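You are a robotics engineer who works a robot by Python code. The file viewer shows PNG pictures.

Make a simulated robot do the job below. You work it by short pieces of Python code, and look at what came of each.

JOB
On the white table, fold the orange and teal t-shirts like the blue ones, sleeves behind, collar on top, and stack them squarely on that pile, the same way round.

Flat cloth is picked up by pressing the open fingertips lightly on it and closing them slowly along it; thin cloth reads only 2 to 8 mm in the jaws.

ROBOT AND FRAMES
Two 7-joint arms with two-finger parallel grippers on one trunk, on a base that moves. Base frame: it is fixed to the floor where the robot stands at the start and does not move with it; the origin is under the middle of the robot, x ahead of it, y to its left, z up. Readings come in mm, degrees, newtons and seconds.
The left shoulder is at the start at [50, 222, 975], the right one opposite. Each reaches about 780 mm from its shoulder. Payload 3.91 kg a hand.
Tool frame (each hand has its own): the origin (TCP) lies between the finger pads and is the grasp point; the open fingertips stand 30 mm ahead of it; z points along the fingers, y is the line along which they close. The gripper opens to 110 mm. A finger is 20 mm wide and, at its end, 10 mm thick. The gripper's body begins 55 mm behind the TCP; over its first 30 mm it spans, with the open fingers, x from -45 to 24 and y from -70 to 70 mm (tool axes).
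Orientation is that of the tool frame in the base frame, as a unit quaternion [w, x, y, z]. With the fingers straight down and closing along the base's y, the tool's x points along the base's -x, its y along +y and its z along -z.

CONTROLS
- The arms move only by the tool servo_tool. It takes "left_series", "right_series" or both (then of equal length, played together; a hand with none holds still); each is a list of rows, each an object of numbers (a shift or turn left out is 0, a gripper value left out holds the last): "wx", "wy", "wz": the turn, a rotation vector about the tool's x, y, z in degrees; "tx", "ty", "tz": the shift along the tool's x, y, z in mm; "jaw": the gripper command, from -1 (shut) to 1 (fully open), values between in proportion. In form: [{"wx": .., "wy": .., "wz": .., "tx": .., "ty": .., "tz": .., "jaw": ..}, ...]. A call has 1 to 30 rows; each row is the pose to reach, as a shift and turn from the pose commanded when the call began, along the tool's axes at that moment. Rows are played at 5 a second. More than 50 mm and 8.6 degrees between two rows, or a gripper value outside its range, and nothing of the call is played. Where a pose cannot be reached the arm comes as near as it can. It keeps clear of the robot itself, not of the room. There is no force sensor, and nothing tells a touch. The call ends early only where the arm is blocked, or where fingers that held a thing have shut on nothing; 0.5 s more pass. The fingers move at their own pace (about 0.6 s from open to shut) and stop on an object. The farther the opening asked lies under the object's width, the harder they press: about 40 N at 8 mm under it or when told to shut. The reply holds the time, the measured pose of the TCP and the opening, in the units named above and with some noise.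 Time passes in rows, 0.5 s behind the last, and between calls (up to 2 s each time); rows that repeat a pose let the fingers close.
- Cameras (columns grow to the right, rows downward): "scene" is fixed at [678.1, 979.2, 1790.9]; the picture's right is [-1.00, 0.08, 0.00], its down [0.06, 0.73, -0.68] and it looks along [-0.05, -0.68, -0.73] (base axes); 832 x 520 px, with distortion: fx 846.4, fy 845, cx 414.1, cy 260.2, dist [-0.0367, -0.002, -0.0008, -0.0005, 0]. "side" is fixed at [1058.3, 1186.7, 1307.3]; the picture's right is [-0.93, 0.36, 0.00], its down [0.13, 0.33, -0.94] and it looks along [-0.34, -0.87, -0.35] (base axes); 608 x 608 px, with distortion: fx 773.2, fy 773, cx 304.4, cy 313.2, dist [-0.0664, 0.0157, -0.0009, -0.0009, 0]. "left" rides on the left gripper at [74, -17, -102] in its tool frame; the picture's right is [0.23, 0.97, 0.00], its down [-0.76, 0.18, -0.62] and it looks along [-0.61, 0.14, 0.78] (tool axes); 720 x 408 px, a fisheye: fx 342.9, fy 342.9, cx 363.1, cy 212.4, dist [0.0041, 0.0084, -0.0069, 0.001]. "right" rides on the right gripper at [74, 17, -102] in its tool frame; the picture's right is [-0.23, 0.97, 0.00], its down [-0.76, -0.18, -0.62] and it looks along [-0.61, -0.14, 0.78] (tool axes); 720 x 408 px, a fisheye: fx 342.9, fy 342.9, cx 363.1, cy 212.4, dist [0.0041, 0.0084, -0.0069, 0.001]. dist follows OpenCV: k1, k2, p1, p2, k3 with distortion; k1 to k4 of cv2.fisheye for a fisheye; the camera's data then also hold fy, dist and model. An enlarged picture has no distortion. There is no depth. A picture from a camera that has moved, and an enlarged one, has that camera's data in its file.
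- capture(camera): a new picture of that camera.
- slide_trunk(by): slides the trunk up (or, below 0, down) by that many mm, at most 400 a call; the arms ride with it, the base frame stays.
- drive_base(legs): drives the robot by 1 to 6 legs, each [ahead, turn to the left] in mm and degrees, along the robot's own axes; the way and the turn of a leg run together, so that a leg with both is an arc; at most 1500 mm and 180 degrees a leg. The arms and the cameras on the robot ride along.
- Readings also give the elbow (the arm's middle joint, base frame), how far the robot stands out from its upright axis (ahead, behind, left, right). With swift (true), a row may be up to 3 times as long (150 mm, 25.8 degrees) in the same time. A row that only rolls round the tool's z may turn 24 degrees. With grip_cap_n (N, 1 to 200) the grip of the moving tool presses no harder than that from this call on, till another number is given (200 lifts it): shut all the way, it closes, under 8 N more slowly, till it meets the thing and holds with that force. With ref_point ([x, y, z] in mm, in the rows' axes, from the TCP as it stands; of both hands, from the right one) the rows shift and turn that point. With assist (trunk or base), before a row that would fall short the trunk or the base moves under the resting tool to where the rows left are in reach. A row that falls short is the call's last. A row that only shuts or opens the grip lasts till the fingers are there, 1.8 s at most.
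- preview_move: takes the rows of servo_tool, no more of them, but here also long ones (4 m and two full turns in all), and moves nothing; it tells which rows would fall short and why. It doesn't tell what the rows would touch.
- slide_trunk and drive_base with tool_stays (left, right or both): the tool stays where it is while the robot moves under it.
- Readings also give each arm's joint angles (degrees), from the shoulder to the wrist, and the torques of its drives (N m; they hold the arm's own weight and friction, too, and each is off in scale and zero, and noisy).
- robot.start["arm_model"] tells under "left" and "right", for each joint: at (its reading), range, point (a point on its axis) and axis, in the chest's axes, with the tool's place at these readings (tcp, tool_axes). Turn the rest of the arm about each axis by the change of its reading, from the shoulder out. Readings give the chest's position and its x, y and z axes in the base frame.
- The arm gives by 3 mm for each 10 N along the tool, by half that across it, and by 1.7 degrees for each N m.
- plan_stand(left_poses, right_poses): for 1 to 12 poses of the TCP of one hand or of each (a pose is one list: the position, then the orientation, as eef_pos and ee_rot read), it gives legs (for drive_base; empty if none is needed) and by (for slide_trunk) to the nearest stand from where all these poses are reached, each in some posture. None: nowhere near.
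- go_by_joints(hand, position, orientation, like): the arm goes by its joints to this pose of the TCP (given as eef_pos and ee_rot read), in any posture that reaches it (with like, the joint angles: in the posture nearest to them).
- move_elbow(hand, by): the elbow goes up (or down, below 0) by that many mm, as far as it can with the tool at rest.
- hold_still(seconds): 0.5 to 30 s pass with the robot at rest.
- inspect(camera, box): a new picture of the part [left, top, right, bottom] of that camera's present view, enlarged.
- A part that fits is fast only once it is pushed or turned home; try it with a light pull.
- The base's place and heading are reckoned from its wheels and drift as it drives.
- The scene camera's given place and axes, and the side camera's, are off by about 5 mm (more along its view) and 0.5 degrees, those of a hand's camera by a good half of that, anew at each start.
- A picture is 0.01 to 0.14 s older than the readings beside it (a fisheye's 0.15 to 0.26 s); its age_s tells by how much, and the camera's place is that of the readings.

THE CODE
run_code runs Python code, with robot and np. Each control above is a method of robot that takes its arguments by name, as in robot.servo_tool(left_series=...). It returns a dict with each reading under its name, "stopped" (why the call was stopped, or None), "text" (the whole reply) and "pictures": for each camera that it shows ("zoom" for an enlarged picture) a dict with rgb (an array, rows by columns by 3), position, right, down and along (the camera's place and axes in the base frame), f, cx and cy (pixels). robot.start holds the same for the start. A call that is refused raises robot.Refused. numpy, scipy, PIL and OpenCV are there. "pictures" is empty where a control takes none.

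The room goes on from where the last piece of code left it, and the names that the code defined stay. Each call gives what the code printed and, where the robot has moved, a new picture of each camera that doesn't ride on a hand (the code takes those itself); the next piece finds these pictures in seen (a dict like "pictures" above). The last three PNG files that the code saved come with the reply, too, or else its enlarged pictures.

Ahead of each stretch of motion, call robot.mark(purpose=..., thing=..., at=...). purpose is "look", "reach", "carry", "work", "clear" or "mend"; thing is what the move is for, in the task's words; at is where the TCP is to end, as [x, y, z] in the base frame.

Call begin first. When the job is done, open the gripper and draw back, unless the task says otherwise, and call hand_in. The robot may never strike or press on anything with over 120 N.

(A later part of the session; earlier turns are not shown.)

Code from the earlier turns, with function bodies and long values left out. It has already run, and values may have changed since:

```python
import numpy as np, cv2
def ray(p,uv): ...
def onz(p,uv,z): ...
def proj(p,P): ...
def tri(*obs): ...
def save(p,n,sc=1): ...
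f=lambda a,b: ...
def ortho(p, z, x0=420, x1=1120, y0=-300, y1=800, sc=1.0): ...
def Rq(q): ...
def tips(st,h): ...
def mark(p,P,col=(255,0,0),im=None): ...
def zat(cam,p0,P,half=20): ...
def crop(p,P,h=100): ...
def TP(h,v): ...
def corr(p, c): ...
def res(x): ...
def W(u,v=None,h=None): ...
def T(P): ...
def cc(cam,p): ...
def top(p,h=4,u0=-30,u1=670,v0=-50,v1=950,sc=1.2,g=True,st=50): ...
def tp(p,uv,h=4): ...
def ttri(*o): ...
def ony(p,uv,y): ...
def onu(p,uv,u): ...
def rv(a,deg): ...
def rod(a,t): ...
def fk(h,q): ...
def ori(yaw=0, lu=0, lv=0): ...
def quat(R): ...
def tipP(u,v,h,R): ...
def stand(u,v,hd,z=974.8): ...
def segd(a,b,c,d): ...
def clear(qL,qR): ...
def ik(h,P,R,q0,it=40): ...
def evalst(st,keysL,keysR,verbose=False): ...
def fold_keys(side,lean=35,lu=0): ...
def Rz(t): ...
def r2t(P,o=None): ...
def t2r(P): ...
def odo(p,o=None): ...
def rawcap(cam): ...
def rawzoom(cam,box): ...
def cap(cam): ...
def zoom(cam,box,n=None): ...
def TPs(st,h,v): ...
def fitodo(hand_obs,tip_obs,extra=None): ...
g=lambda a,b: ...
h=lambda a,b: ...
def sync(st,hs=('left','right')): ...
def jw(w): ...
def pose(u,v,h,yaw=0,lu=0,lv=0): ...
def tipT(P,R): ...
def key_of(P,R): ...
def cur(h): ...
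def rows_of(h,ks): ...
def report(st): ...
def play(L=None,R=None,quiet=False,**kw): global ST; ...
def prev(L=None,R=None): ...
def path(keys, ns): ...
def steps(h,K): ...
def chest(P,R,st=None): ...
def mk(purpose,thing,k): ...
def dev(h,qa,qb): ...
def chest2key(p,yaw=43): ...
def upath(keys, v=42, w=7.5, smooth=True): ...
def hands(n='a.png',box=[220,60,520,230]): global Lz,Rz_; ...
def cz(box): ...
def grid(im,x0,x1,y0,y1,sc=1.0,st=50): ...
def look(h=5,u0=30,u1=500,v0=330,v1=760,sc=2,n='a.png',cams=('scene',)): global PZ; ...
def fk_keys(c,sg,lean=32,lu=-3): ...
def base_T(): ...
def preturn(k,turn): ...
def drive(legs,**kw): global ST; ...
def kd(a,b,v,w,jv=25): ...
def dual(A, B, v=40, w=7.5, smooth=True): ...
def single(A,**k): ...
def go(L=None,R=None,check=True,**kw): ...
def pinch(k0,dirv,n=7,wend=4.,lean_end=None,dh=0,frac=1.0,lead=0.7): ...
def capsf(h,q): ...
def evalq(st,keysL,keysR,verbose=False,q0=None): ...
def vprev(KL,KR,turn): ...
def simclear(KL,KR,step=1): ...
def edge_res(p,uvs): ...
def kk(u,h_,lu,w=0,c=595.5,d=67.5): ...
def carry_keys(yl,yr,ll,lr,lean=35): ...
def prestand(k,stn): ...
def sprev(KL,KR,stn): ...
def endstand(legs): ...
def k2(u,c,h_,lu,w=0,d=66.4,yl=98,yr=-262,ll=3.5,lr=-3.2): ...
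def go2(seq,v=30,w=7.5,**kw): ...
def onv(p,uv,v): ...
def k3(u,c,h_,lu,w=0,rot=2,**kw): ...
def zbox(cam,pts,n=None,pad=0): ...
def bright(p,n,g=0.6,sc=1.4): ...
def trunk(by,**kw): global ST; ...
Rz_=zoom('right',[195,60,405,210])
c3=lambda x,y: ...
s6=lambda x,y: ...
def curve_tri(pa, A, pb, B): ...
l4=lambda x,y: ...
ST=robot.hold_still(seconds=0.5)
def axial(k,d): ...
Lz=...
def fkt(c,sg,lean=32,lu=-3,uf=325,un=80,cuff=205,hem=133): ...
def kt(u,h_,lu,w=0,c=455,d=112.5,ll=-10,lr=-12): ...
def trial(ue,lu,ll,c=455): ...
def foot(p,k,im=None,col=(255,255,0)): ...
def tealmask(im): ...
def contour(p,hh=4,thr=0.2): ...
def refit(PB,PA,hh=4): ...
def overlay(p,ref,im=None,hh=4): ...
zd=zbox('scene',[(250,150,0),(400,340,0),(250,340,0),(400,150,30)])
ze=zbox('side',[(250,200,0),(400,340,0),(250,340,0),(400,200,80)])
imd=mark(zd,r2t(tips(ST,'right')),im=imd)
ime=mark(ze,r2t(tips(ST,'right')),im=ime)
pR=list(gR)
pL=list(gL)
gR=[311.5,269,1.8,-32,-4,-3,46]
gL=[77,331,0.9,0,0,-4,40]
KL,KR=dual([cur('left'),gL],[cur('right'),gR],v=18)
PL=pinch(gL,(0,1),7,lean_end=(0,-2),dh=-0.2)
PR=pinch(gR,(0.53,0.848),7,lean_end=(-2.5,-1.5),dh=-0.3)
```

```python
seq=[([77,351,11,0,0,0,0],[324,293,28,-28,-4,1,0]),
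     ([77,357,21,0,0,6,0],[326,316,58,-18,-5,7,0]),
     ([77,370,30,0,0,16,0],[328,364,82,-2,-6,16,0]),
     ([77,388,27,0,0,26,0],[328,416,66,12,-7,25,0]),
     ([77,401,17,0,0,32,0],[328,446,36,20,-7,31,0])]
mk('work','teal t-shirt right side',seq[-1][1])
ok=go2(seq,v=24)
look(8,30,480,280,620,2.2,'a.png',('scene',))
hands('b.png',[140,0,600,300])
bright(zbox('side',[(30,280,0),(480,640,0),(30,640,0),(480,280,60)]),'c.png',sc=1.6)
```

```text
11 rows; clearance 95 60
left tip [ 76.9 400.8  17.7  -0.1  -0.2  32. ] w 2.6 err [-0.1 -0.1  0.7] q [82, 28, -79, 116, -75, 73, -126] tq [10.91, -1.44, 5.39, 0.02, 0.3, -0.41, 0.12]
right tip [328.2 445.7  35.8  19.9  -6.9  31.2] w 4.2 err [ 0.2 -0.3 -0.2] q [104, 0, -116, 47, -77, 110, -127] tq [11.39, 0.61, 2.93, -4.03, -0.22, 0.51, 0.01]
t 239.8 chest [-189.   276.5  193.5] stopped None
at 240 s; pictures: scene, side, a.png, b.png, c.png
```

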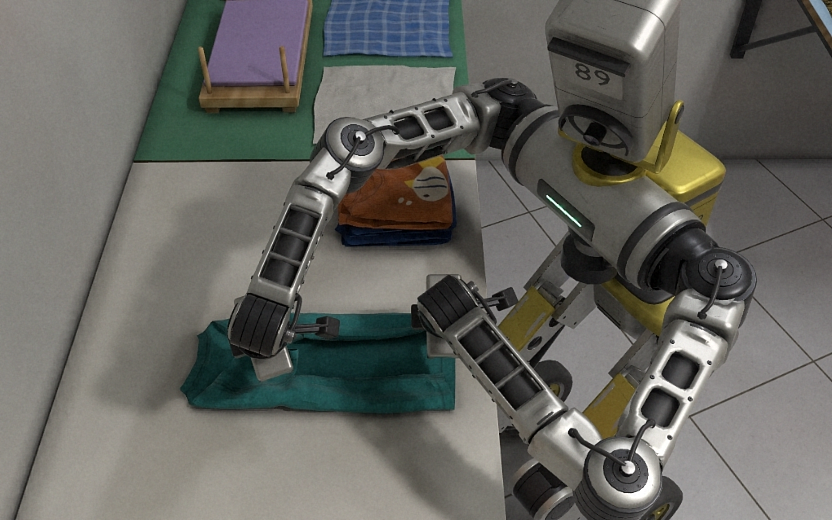

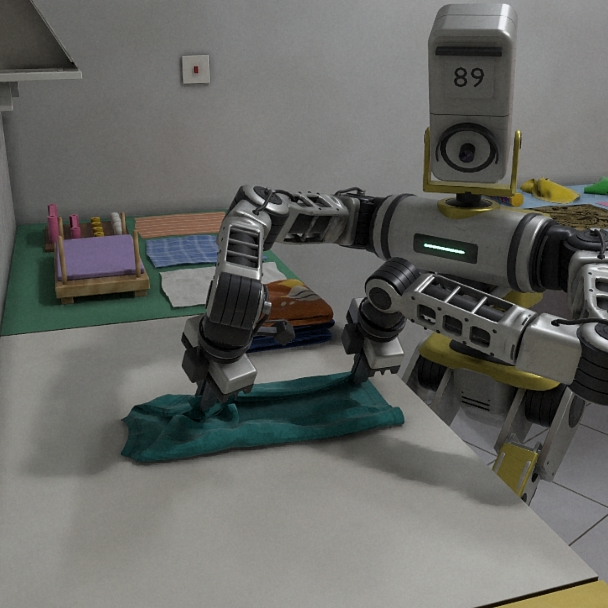

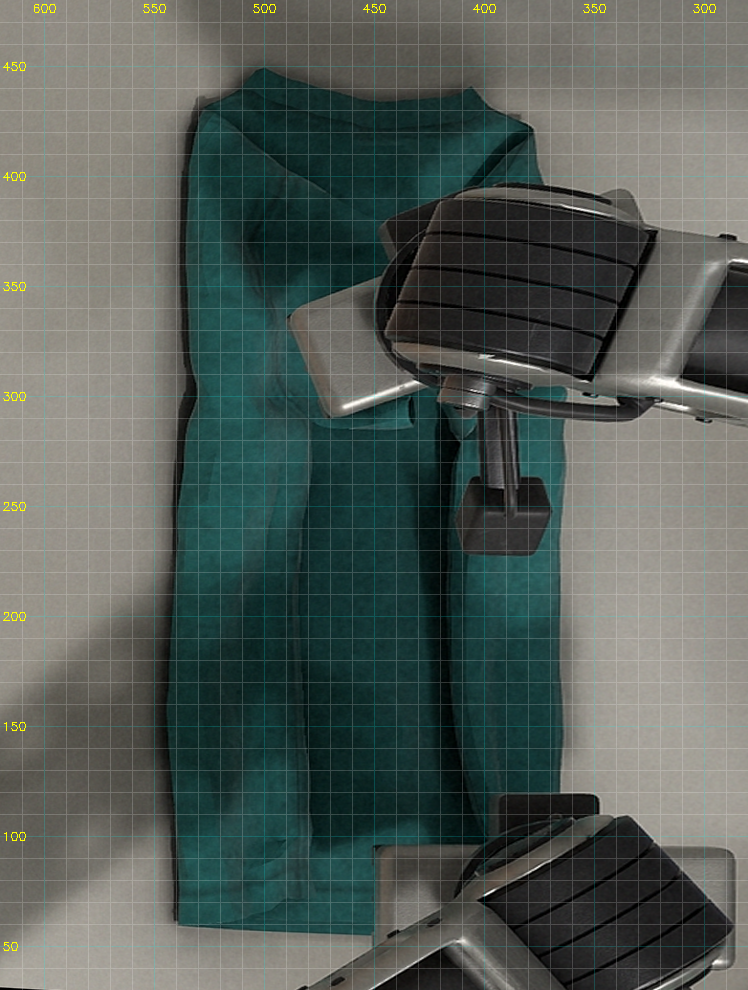

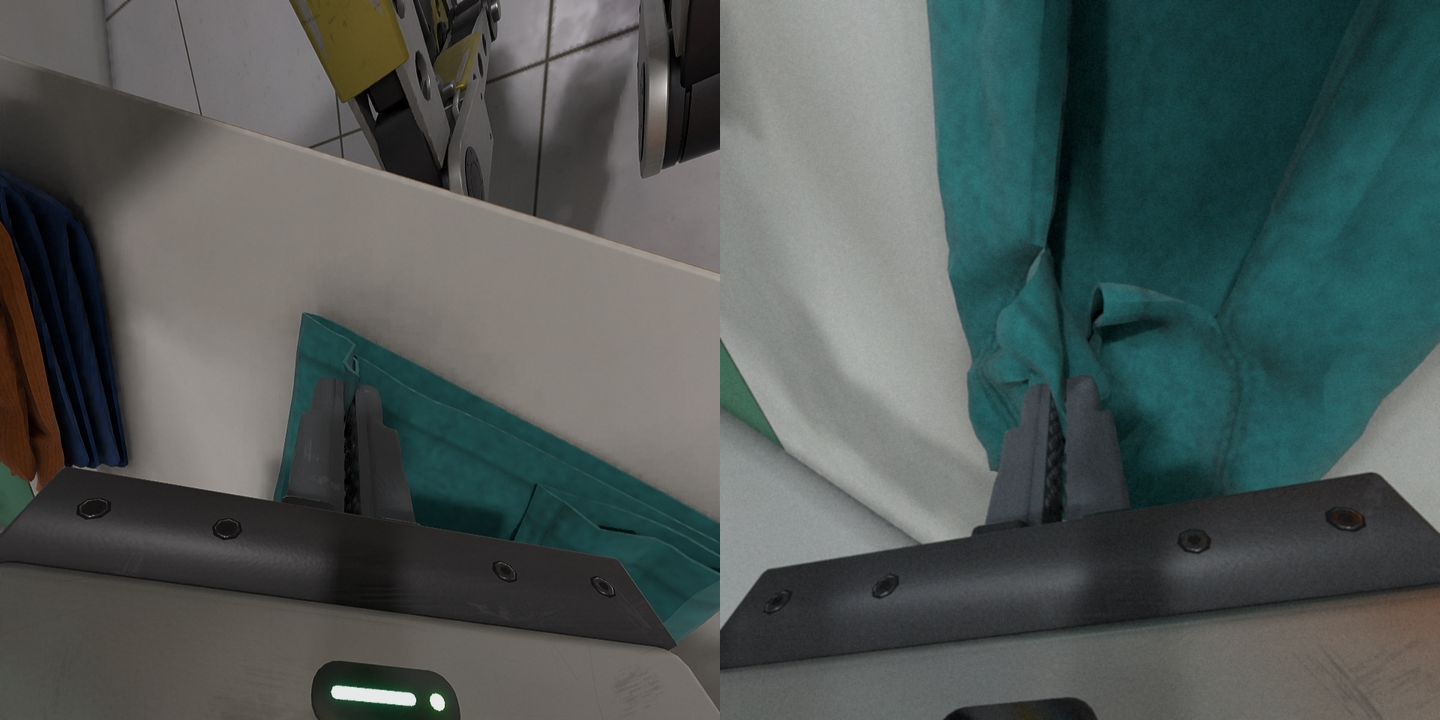

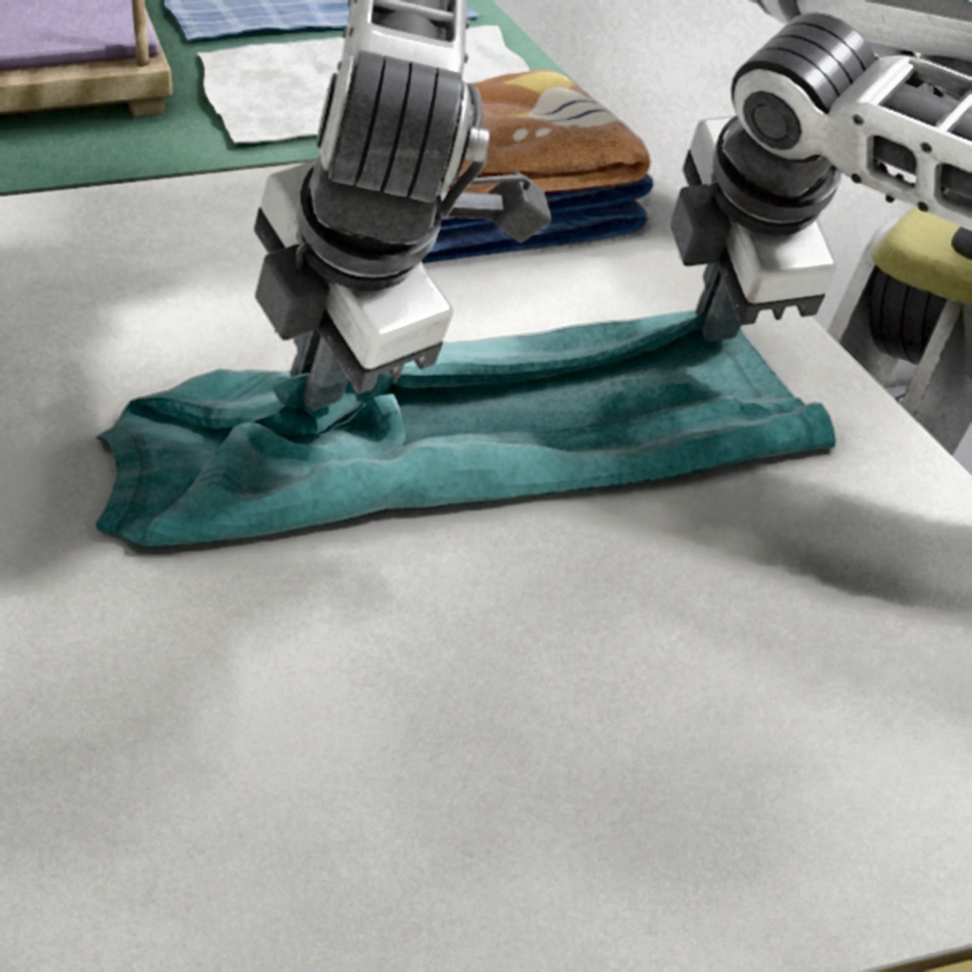

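```python
print('L',tp(Lz,[(303,314),(275,498)],7).round(0),'R',tp(Rz_,[(935-720,100),(948-720,270),(970-720,400),(990-720,470)],10).round(0))
eL=[77,412,15,0,0,33,0];eR=[328,464,31,20,-7,31,0]
K1L,K1R=dual([cur('left'),eL],[cur('right'),eR],v=9)
mk('work','teal t-shirt right side',eR)
ok=go(L=K1L,R=K1R)
look(8,30,480,280,620,2.2,'a.png',('scene',))
hands('b.png',[140,0,600,300])
bright(zbox('side',[(30,280,0),(480,640,0),(30,640,0),(480,280,60)]),'c.png',sc=1.6)
```

```text
L [[ 54. 367.   7.]
 [161. 368.   7.]] R [[249. 369.  10.]
 [305. 365.  10.]
 [373. 371.  10.]
 [424. 382.  10.]]
left tip [ 77.1 411.5  14.9  -0.1  -0.2  32.7] w 2.6 err [-0.  -0.7  0. ] q [81, 30, -79, 116, -74, 73, -129] tq [9.78, -0.37, 5.32, 0.09, 0.31, -0.46, 0.0]
right tip [328.4 463.4  30.3  19.9  -6.9  31.2] w 4.2 err [ 0.4 -0.5 -0.7] q [101, -5, -117, 38, -78, 110, -131] tq [11.98, 0.54, 2.33, -3.61, -0.24, 0.46, 0.01]
t 240.8 chest [-189.1  276.7  193.5] stopped None
at 241 s; pictures: scene, side, a.png, b.png, c.png
```

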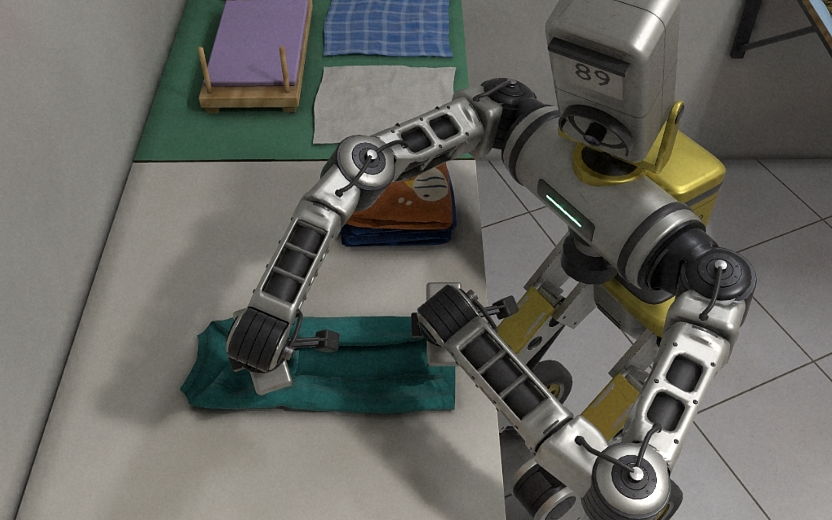

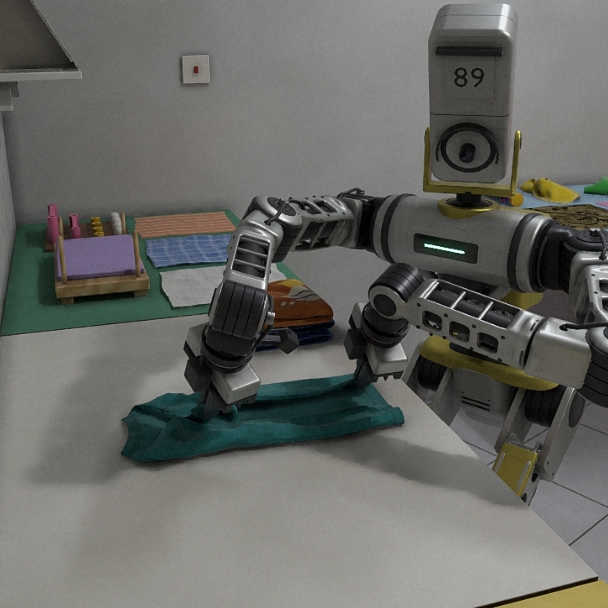

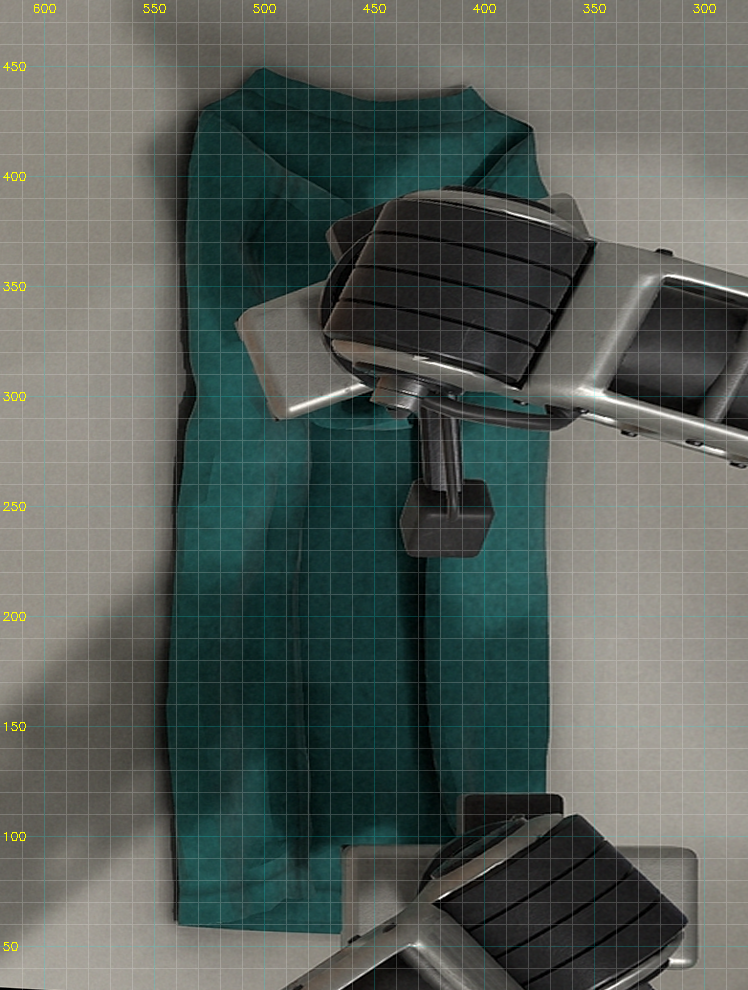

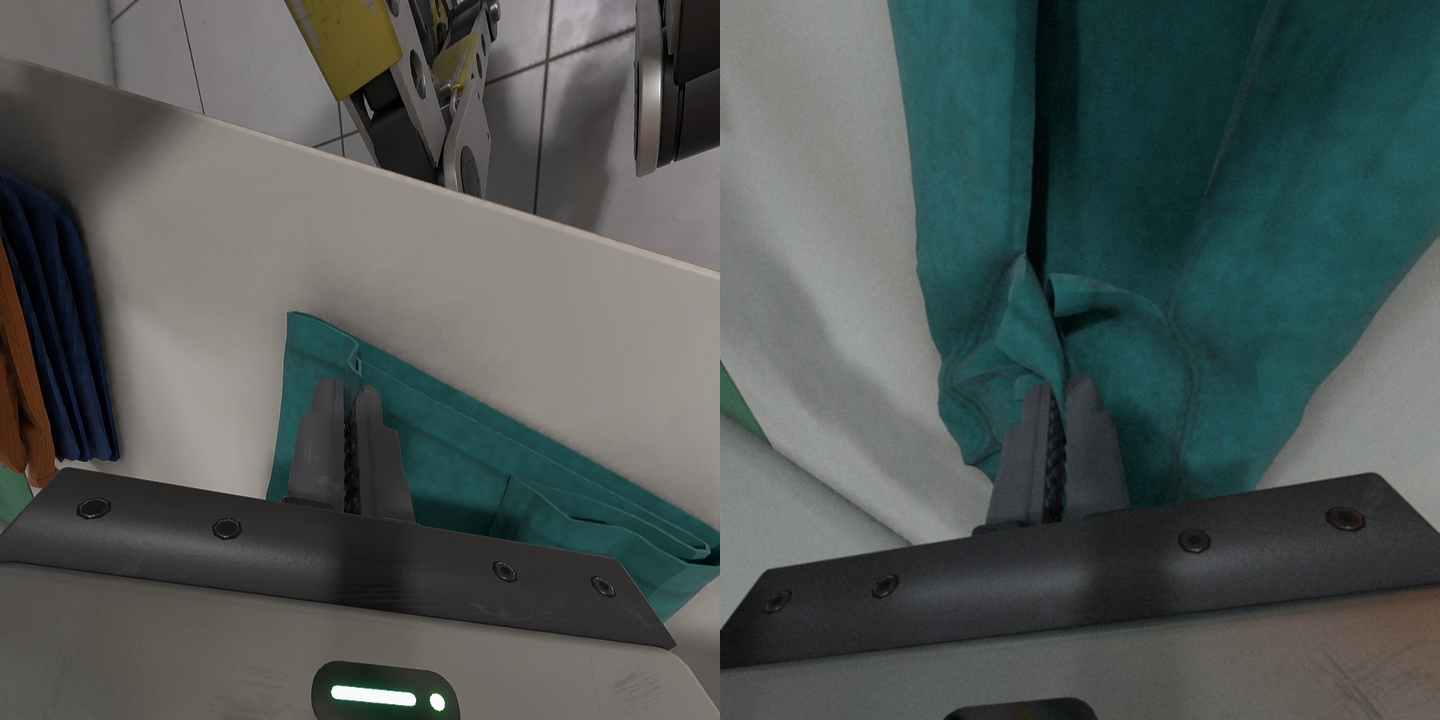

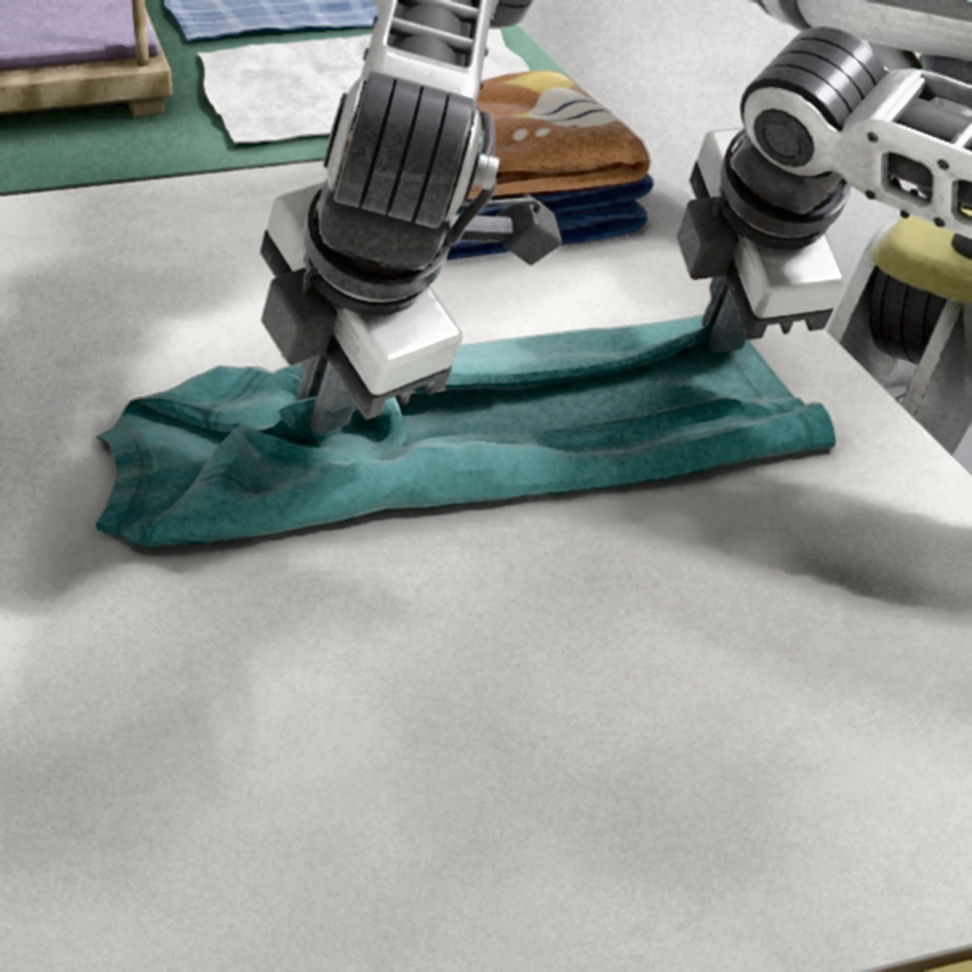

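```python
c_=457.5
def kh(u,h_,lu,w=0,c=c_,d=66,yl=110,yr=-70,ll=8,lr=-8.5): return [u,c+d,h_,yl,lu,ll,w],[u,c-d,h_,yr,lu,lr,w]
hk=[kh(62,1,-4),kh(80,1,-2),kh(70,60,-2),kh(70,150,0),kh(140,180,4),kh(250,150,10),kh(320,70,18),kh(340,35,26)]
for u_,v_ in ((-189,277),(-178,280)):
    print([(hd_,evalq((u_,v_,hd_),[a_[:6] for a_,b_ in hk],[b_[:6] for a_,b_ in hk])) for hd_ in (0,4,8,12,16,20)])
evalq((-189,277,12),[a_[:6] for a_,b_ in hk],[b_[:6] for a_,b_ in hk],True)
```

```text
[(0, (35, 19, 71, 14)), (4, (45, 19, 77, 15)), (8, (33, 19, 80, 11)), (12, (23, 1, 83, 5)), (16, (44, -23, 85, 6)), (20, (53, -21, 85, 22))]
[(0, (29, 19, 60, 15)), (4, (21, 19, 66, 9)), (8, (26, 19, 69, 5)), (12, (16, 13, 72, 10)), (16, (36, -18, 74, 6)), (20, (49, -27, 73, 6))]
[ 108.   67. -103.  140.  -83.   78.  -10.] [ 116.    5. -104.  121.  -81.   62.   15.] 0 0 0 0 19 83
[ 105.   64. -102.  134.  -81.   79.  -12.] [ 113.    8. -104.  118.  -80.   64.   10.] 0 0 0 0 19 108
[113.  64. -95. 134. -70.  86. -12.] [118.   9. -95. 117. -71.  71.   8.] 0 0 0 0 19 87
[124.  59. -90. 123. -55.  97. -13.] [124.  11. -86. 109. -58.  81.   0.] 0 0 0 0 19 99
[127.  46. -99. 102. -52.  99. -23.] [122.  13. -88.  93. -55.  88. -15.] 0 0 0 0 19 182
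[ 119.   27. -106.   69.  -53.  102.  -40.] [114.  10. -94.  68. -56.  94. -38.] 0 0 0 0 19 195
[ 102.    4. -111.   23.  -57.  110.  -62.] [102.  -1. -99.  37. -56.  99. -58.] 0 0 0 0 19 184
[  98.    3. -110.   23.  -55.  108.  -61.] [ 94. -14. -99.   5. -56. 110. -74.] 22 22 8 1 1 168
at 241 s; pictures: none, as the robot has not moved
```

```python
oL=eL[:6]+[20];oR=eR[:6]+[20]
wL=[77,434,16,0,0,31,20];wR=[324,482,35,20,-9,26,20]
uL=[77,458,42,4,0,22,26];uR=[308,496,62,14,-10,14,26]
K2L,K2R=dual([oL,wL,uL],[oR,wR,uR],v=18)
mk('clear','teal t-shirt right side',uR)
ok=go(L=np.vstack([[oL],K2L]),R=np.vstack([[oR],K2R]))
hv=kh(64,36,-4,44)
print([(hd_,evalq((-189,277,hd_),[hv[0][:6]],[hv[1][:6]])) for hd_ in (7,15,25,33)])
seq=[([72,515,52,55,-1,14,36],[215,420,70,-30,-6,-2,36]),hv]
KL,KR=dual([cur('left')]+[a_ for a_,b_ in seq],[cur('right')]+[b_ for a_,b_ in seq],v=42)
print(len(KL),simclear(KL,KR));prev(KL,KR)
```

```text
left tip [ 76.6 458.   41.8   4.2  -0.1  21.7] w 25.6 err [-0.4 -0.1 -0.1] q [89, 31, -78, 115, -73, 83, -124] tq [10.78, -1.18, 5.55, -0.75, 0.35, -0.27, -0.01]
right tip [308.3 495.8  61.7  14.2 -10.3  14.2] w 24.3 err [ 0.1 -0.1 -0.4] q [109, 4, -110, 58, -76, 98, -112] tq [11.48, 1.08, 3.83, -3.84, -0.05, 0.28, -0.02]
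t 247.1 chest [-189.1  276.7  193.4] stopped None
[(7, (3, 23, 80, 117)), (15, (0, 19, 86, 122)), (25, (0, 19, 87, 127)), (33, (0, 19, 83, 120))]
16 [(60, 137, 0), (55, 139, 0), (51, 142, 0), (40, 146, 0), (34, 150, 0), (30, 155, 0), (29, 159, 0), (29, 163, 0), (30, 167, 0), (23, 173, 0), (5, 164, 0), (-11, 145, 0), (-20, 127, 0), (-10, 110, 0), (9, 92, 0), (19, 83, 0)]
every row is in reach
at 247 s; pictures: scene, side
```

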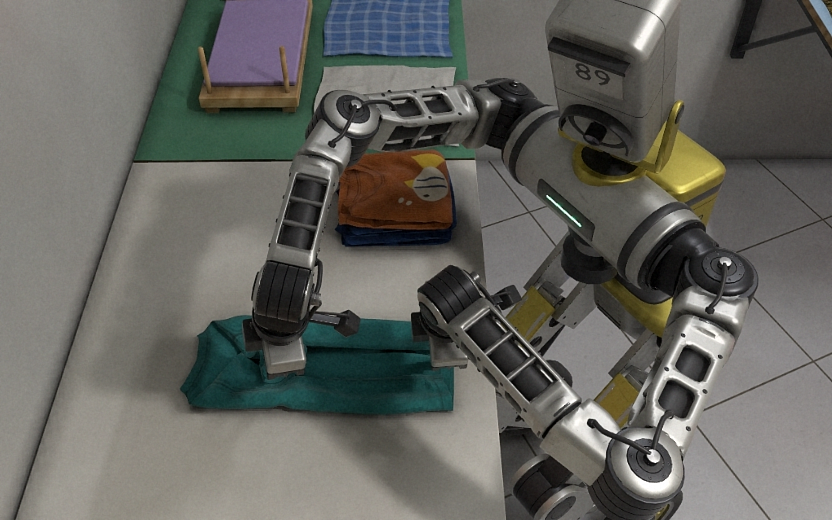

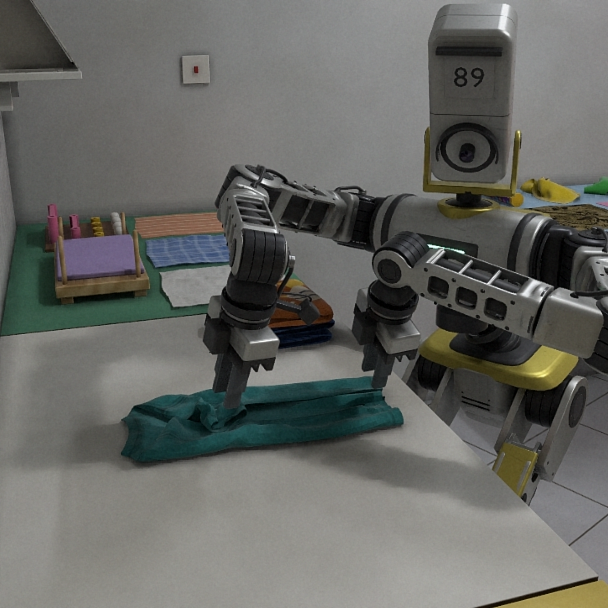

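```python
print(cur('left'),cur('right'))
pl=cap('left');pr=cap('right');save(np.vstack([bright(pl,None),bright(pr,None)]),'b.png',1.5)
bright(zbox('side',[(200,350,0),(470,560,0),(200,560,0),(470,350,80)]),'c.png',sc=1.6)
hv=kh(64,36,-4,44)
seq=[([74,520,52,48,-1,14,34],[225,395,72,-22,-6,-6,34]),([68,528,44,92,-3,10,40],[95,345,56,-56,-4,-9,40]),hv]
KL,KR=dual([cur('left')]+[a_ for a_,b_ in seq],[cur('right')]+[b_ for a_,b_ in seq],v=42)
print(len(KL),simclear(KL,KR));prev(KL,KR)
```

```text
[ 77. 458.  42.   4.   0.  22.  26.] [308. 496.  62.  14. -10.  14.  26.]
16 [(60, 138, 0), (61, 141, 0), (53, 145, 0), (52, 149, 0), (56, 154, 0), (63, 158, 0), (68, 162, 0), (70, 166, 0), (56, 164, 0), (46, 138, 0), (42, 114, 0), (43, 94, 0), (46, 79, 0), (39, 74, 0), (25, 79, 0), (19, 83, 0)]
every row is in reach
at 247 s; pictures: scene, side, b.png, c.png
```

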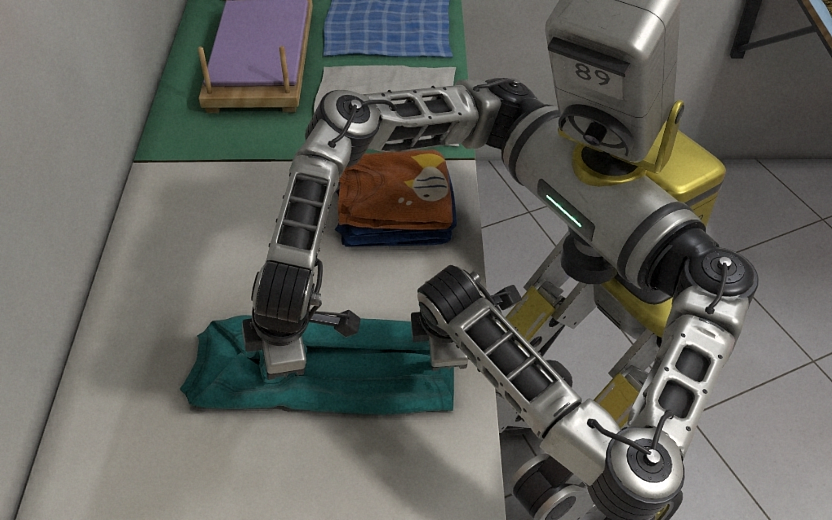

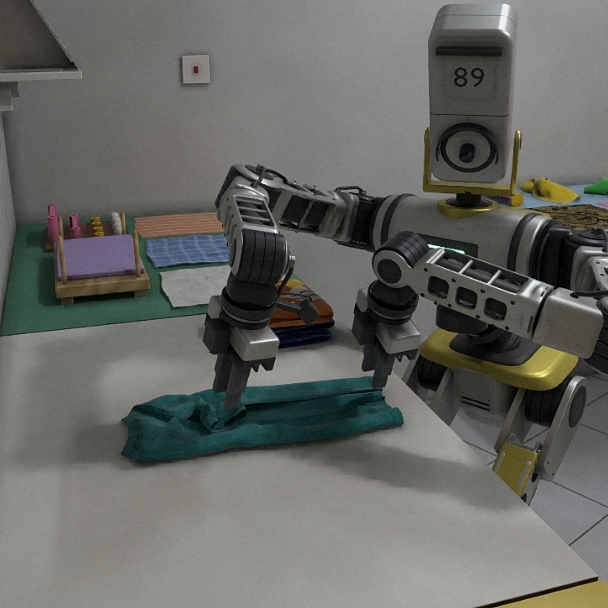

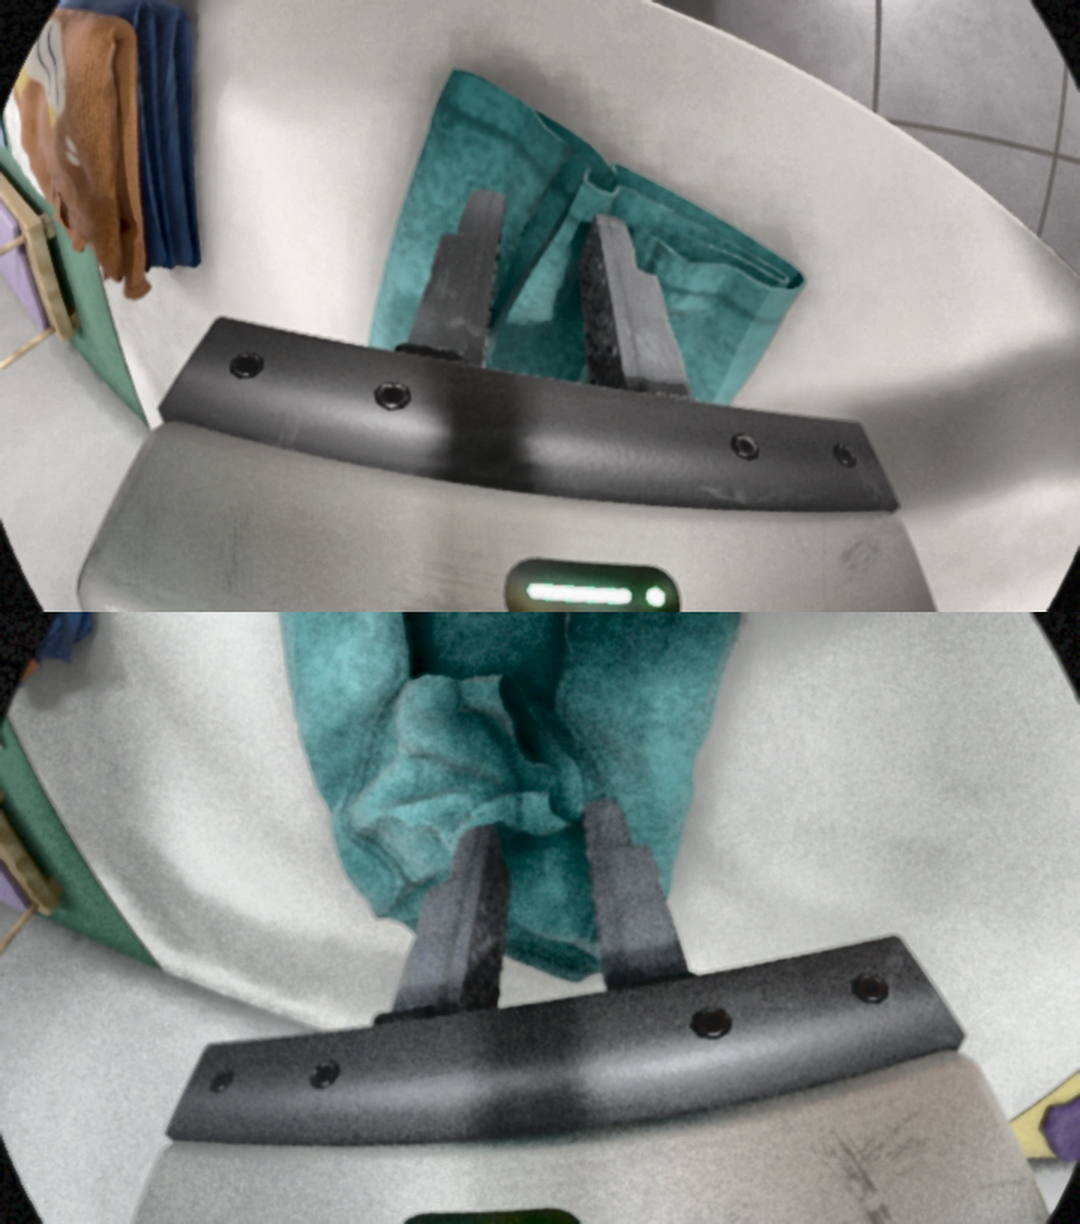

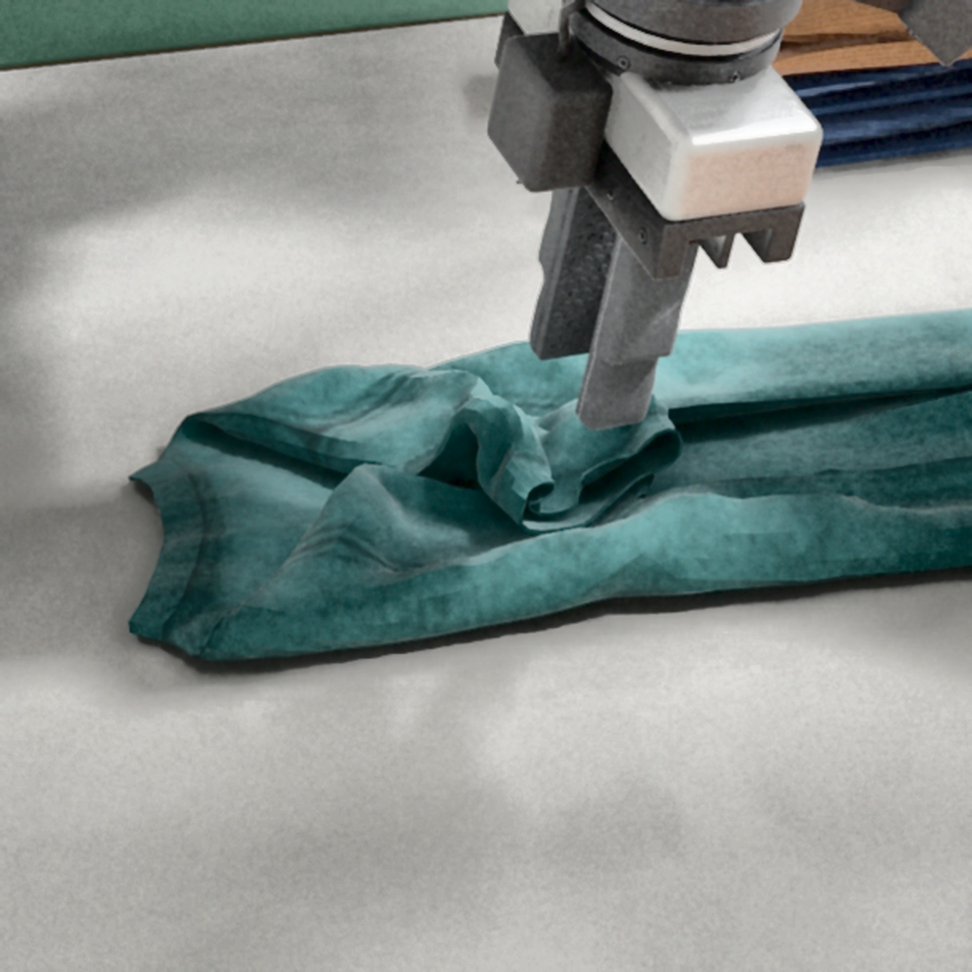

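```python
zs=zbox('side',[(200,350,0),(470,560,0),(200,560,0),(470,350,80)])
zr=zoom('right',[200,20,420,220]);imr=bright(zr,None)
for j_,uv in enumerate([(478,378),(538,485),(680,440),(365,467),(330,368),(490,397)]):
    pts_=[W(*onv(zs,np.array(uv)/1.6,v_)) for v_ in range(380,521,10)]
    print(uv,[T(x_).round(0).tolist() for x_ in pts_[::4]])
    imr=mark(zr,pts_,[(255,0,0),(255,255,0),(255,0,255),(0,0,255),(255,128,0),(255,255,255)][j_],imr)
save(imr,'a.png',1.4)
```

```text
(478, 378) [[321.0, 380.0, 12.0], [327.0, 420.0, 32.0], [333.0, 460.0, 52.0], [340.0, 500.0, 72.0]]
(538, 485) [[302.0, 380.0, -33.0], [309.0, 420.0, -11.0], [316.0, 460.0, 11.0], [323.0, 500.0, 33.0]]
(680, 440) [[251.0, 380.0, -23.0], [260.0, 420.0, -2.0], [269.0, 460.0, 19.0], [277.0, 500.0, 41.0]]
(365, 467) [[362.0, 380.0, -16.0], [366.0, 420.0, 5.0], [371.0, 460.0, 26.0], [375.0, 500.0, 48.0]]
(330, 368) [[371.0, 380.0, 23.0], [375.0, 420.0, 43.0], [379.0, 460.0, 63.0], [384.0, 500.0, 82.0]]
(490, 397) [[317.0, 380.0, 4.0], [324.0, 420.0, 24.0], [330.0, 460.0, 45.0], [336.0, 500.0, 65.0]]
at 247 s; pictures: a.png
```

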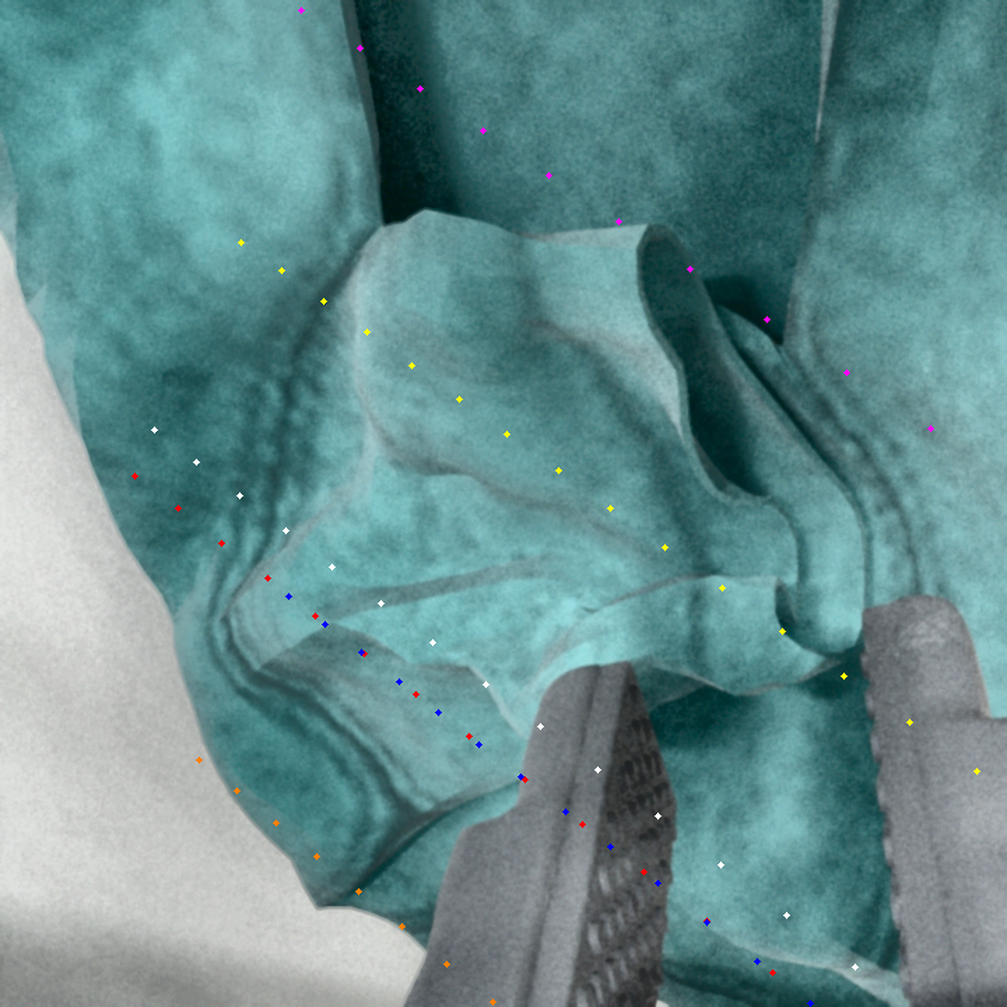

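```python
seq=[([76,485,48,20,0,17,30],[327,452,50,0,-5,2,26]),([75,505,50,36,-1,15,32],[328,447,12.5,0,-4,0,26])]
KL,KR=dual([cur('left')]+[a_ for a_,b_ in seq],[cur('right')]+[b_ for a_,b_ in seq],v=[30,16])
print(simclear(KL,KR,2))
mk('work','teal t-shirt right sleeve',seq[-1][1])
ok=go(L=KL,R=KR)
if ok:
    seq=[([74,514,51,46,-1,14,33],[322,440,50,-3,-5,-2,28]),([72,524,50,68,-2,12,36],[215,385,66,-26,-6,-6,34]),([68,528,44,96,-3,10,40],[95,345,56,-56,-4,-9,40]),hv]
    KL,KR=dual([cur('left')]+[a_ for a_,b_ in seq],[cur('right')]+[b_ for a_,b_ in seq],v=42)
    sc_=simclear(KL,KR);print(len(KL),sc_)
    if min(x[0] for x in sc_)>12:
        mk('reach','teal t-shirt hem',hv[1])
        ok=go(L=KL,R=KR)
look(8,30,480,280,620,2.2,'a.png',('scene',))
bright(zbox('side',[(30,280,0),(480,640,0),(30,640,0),(480,280,60)]),'c.png',sc=1.6)
```

```text
[(71, 136, 0), (100, 138, 0), (104, 145, 0), (107, 149, 0)]
left tip [ 74.8 505.   49.6  36.1  -1.2  15.1] w 31.4 err [-0.3  0.  -0.4] q [95, 35, -82, 114, -72, 86, -96] tq [10.8, -0.5, 5.43, -0.75, 0.11, -0.35, 0.08]
right tip [328.4 446.8  12.2  -0.3  -4.2   0.1] w 24.3 err [ 0.3 -0.1 -0.3] q [106, 26, -108, 80, -78, 82, -96] tq [10.38, -1.62, 4.41, -3.17, -0.04, 0.07, -0.02]
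t 249.0 chest [-189.   276.6  192.7] stopped None
12 [(104, 153, 0), (101, 158, 0), (88, 163, 0), (78, 167, 0), (70, 172, 0), (49, 172, 0), (38, 145, 0), (39, 114, 0), (46, 89, 0), (47, 75, 0), (29, 77, 0), (19, 83, 0)]
left tip [ 64.3 523.3  36.  110.2  -4.1   8.2] w 42.6 err [ 0.3 -0.1 -0. ] q [102, 38, -90, 120, -77, 82, -20] tq [9.43, -0.56, 5.21, -1.35, 0.08, -0.23, -0.02]
right tip [ 64.5 391.8  35.  -70.1  -4.2  -8.2] w 43.2 err [ 0.5  0.4 -1. ] q [125, 24, -106, 135, -76, 66, 28] tq [7.25, 0.07, 3.93, -3.4, -0.1, -0.1, -0.06]
t 252.0 chest [-188.9  276.6  194. ] stopped None
at 252 s; pictures: scene, side, a.png, c.png
```

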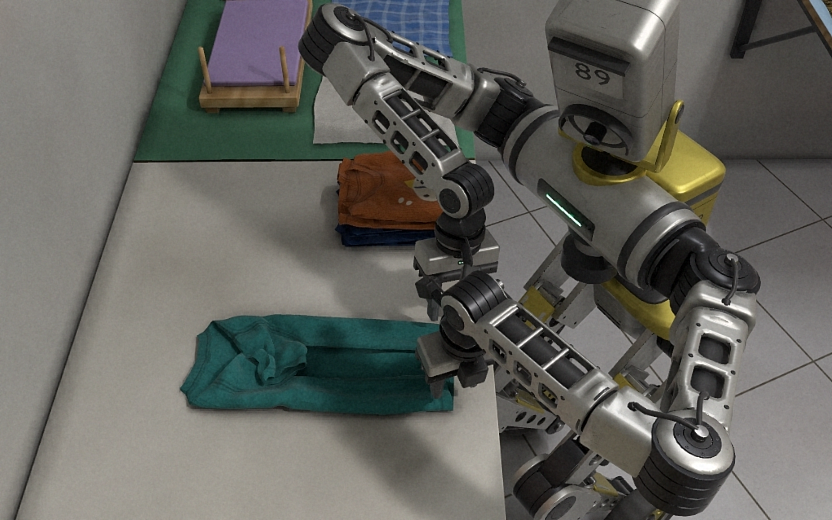

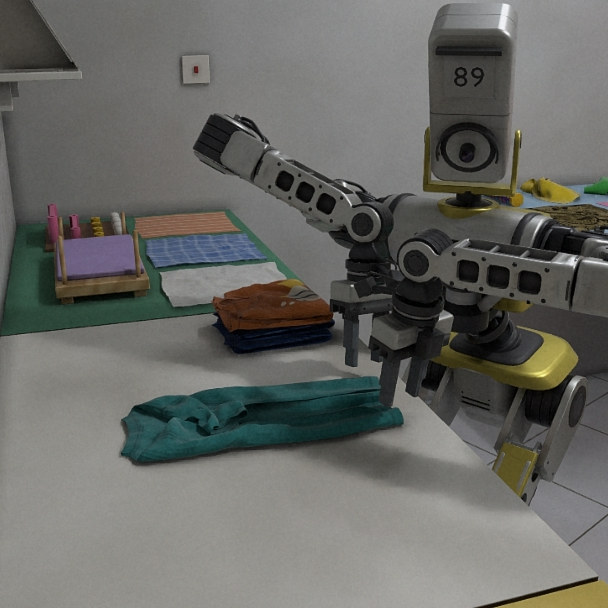

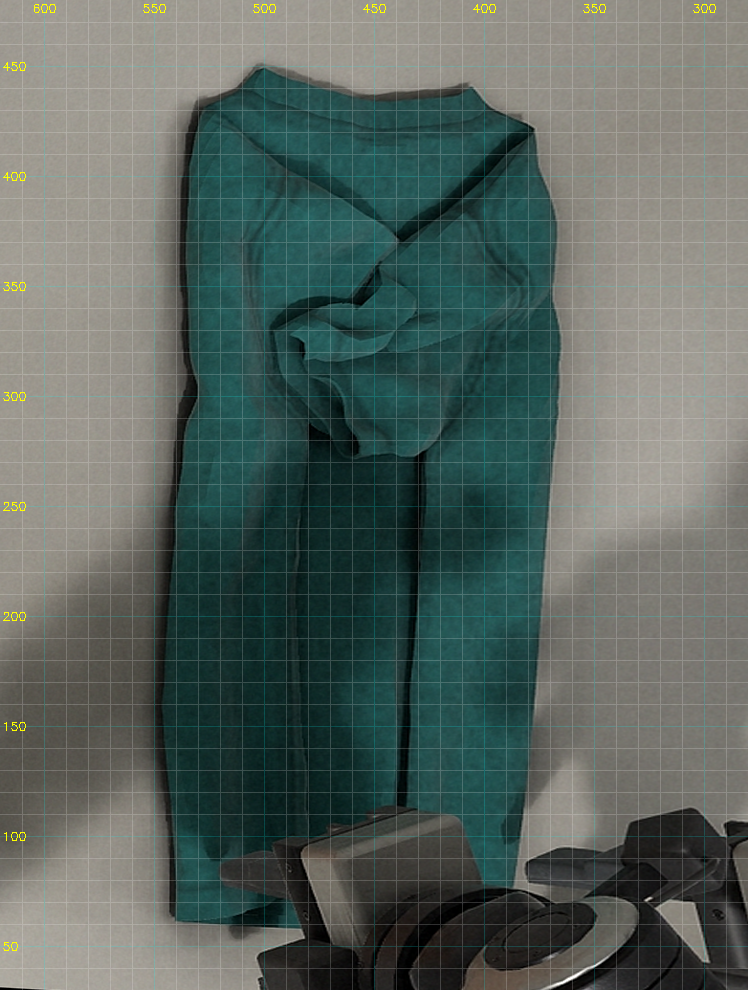

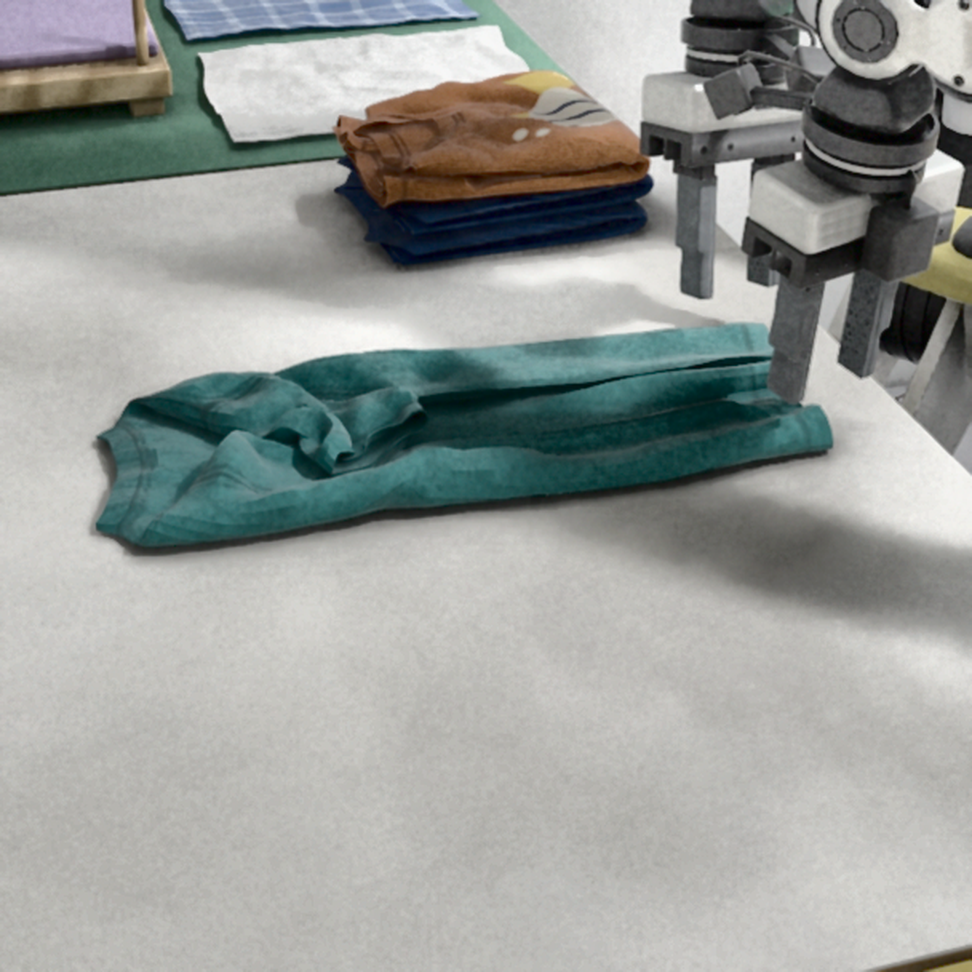

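```python
hands('a.png',[200,20,540,250])
gL=[67,529,1.5,110,-4,8,44];gR=[67,397,1.5,-70,-4,-8.5,44]
save(np.hstack([foot(Lz,gL),foot(Rz_,gR)]),'a.png')
pl=cap('left');pr=cap('right');save(np.vstack([bright(pl,None),bright(pr,None)]),'b.png',1.5)
```

```text
at 252 s; pictures: a.png, b.png
```

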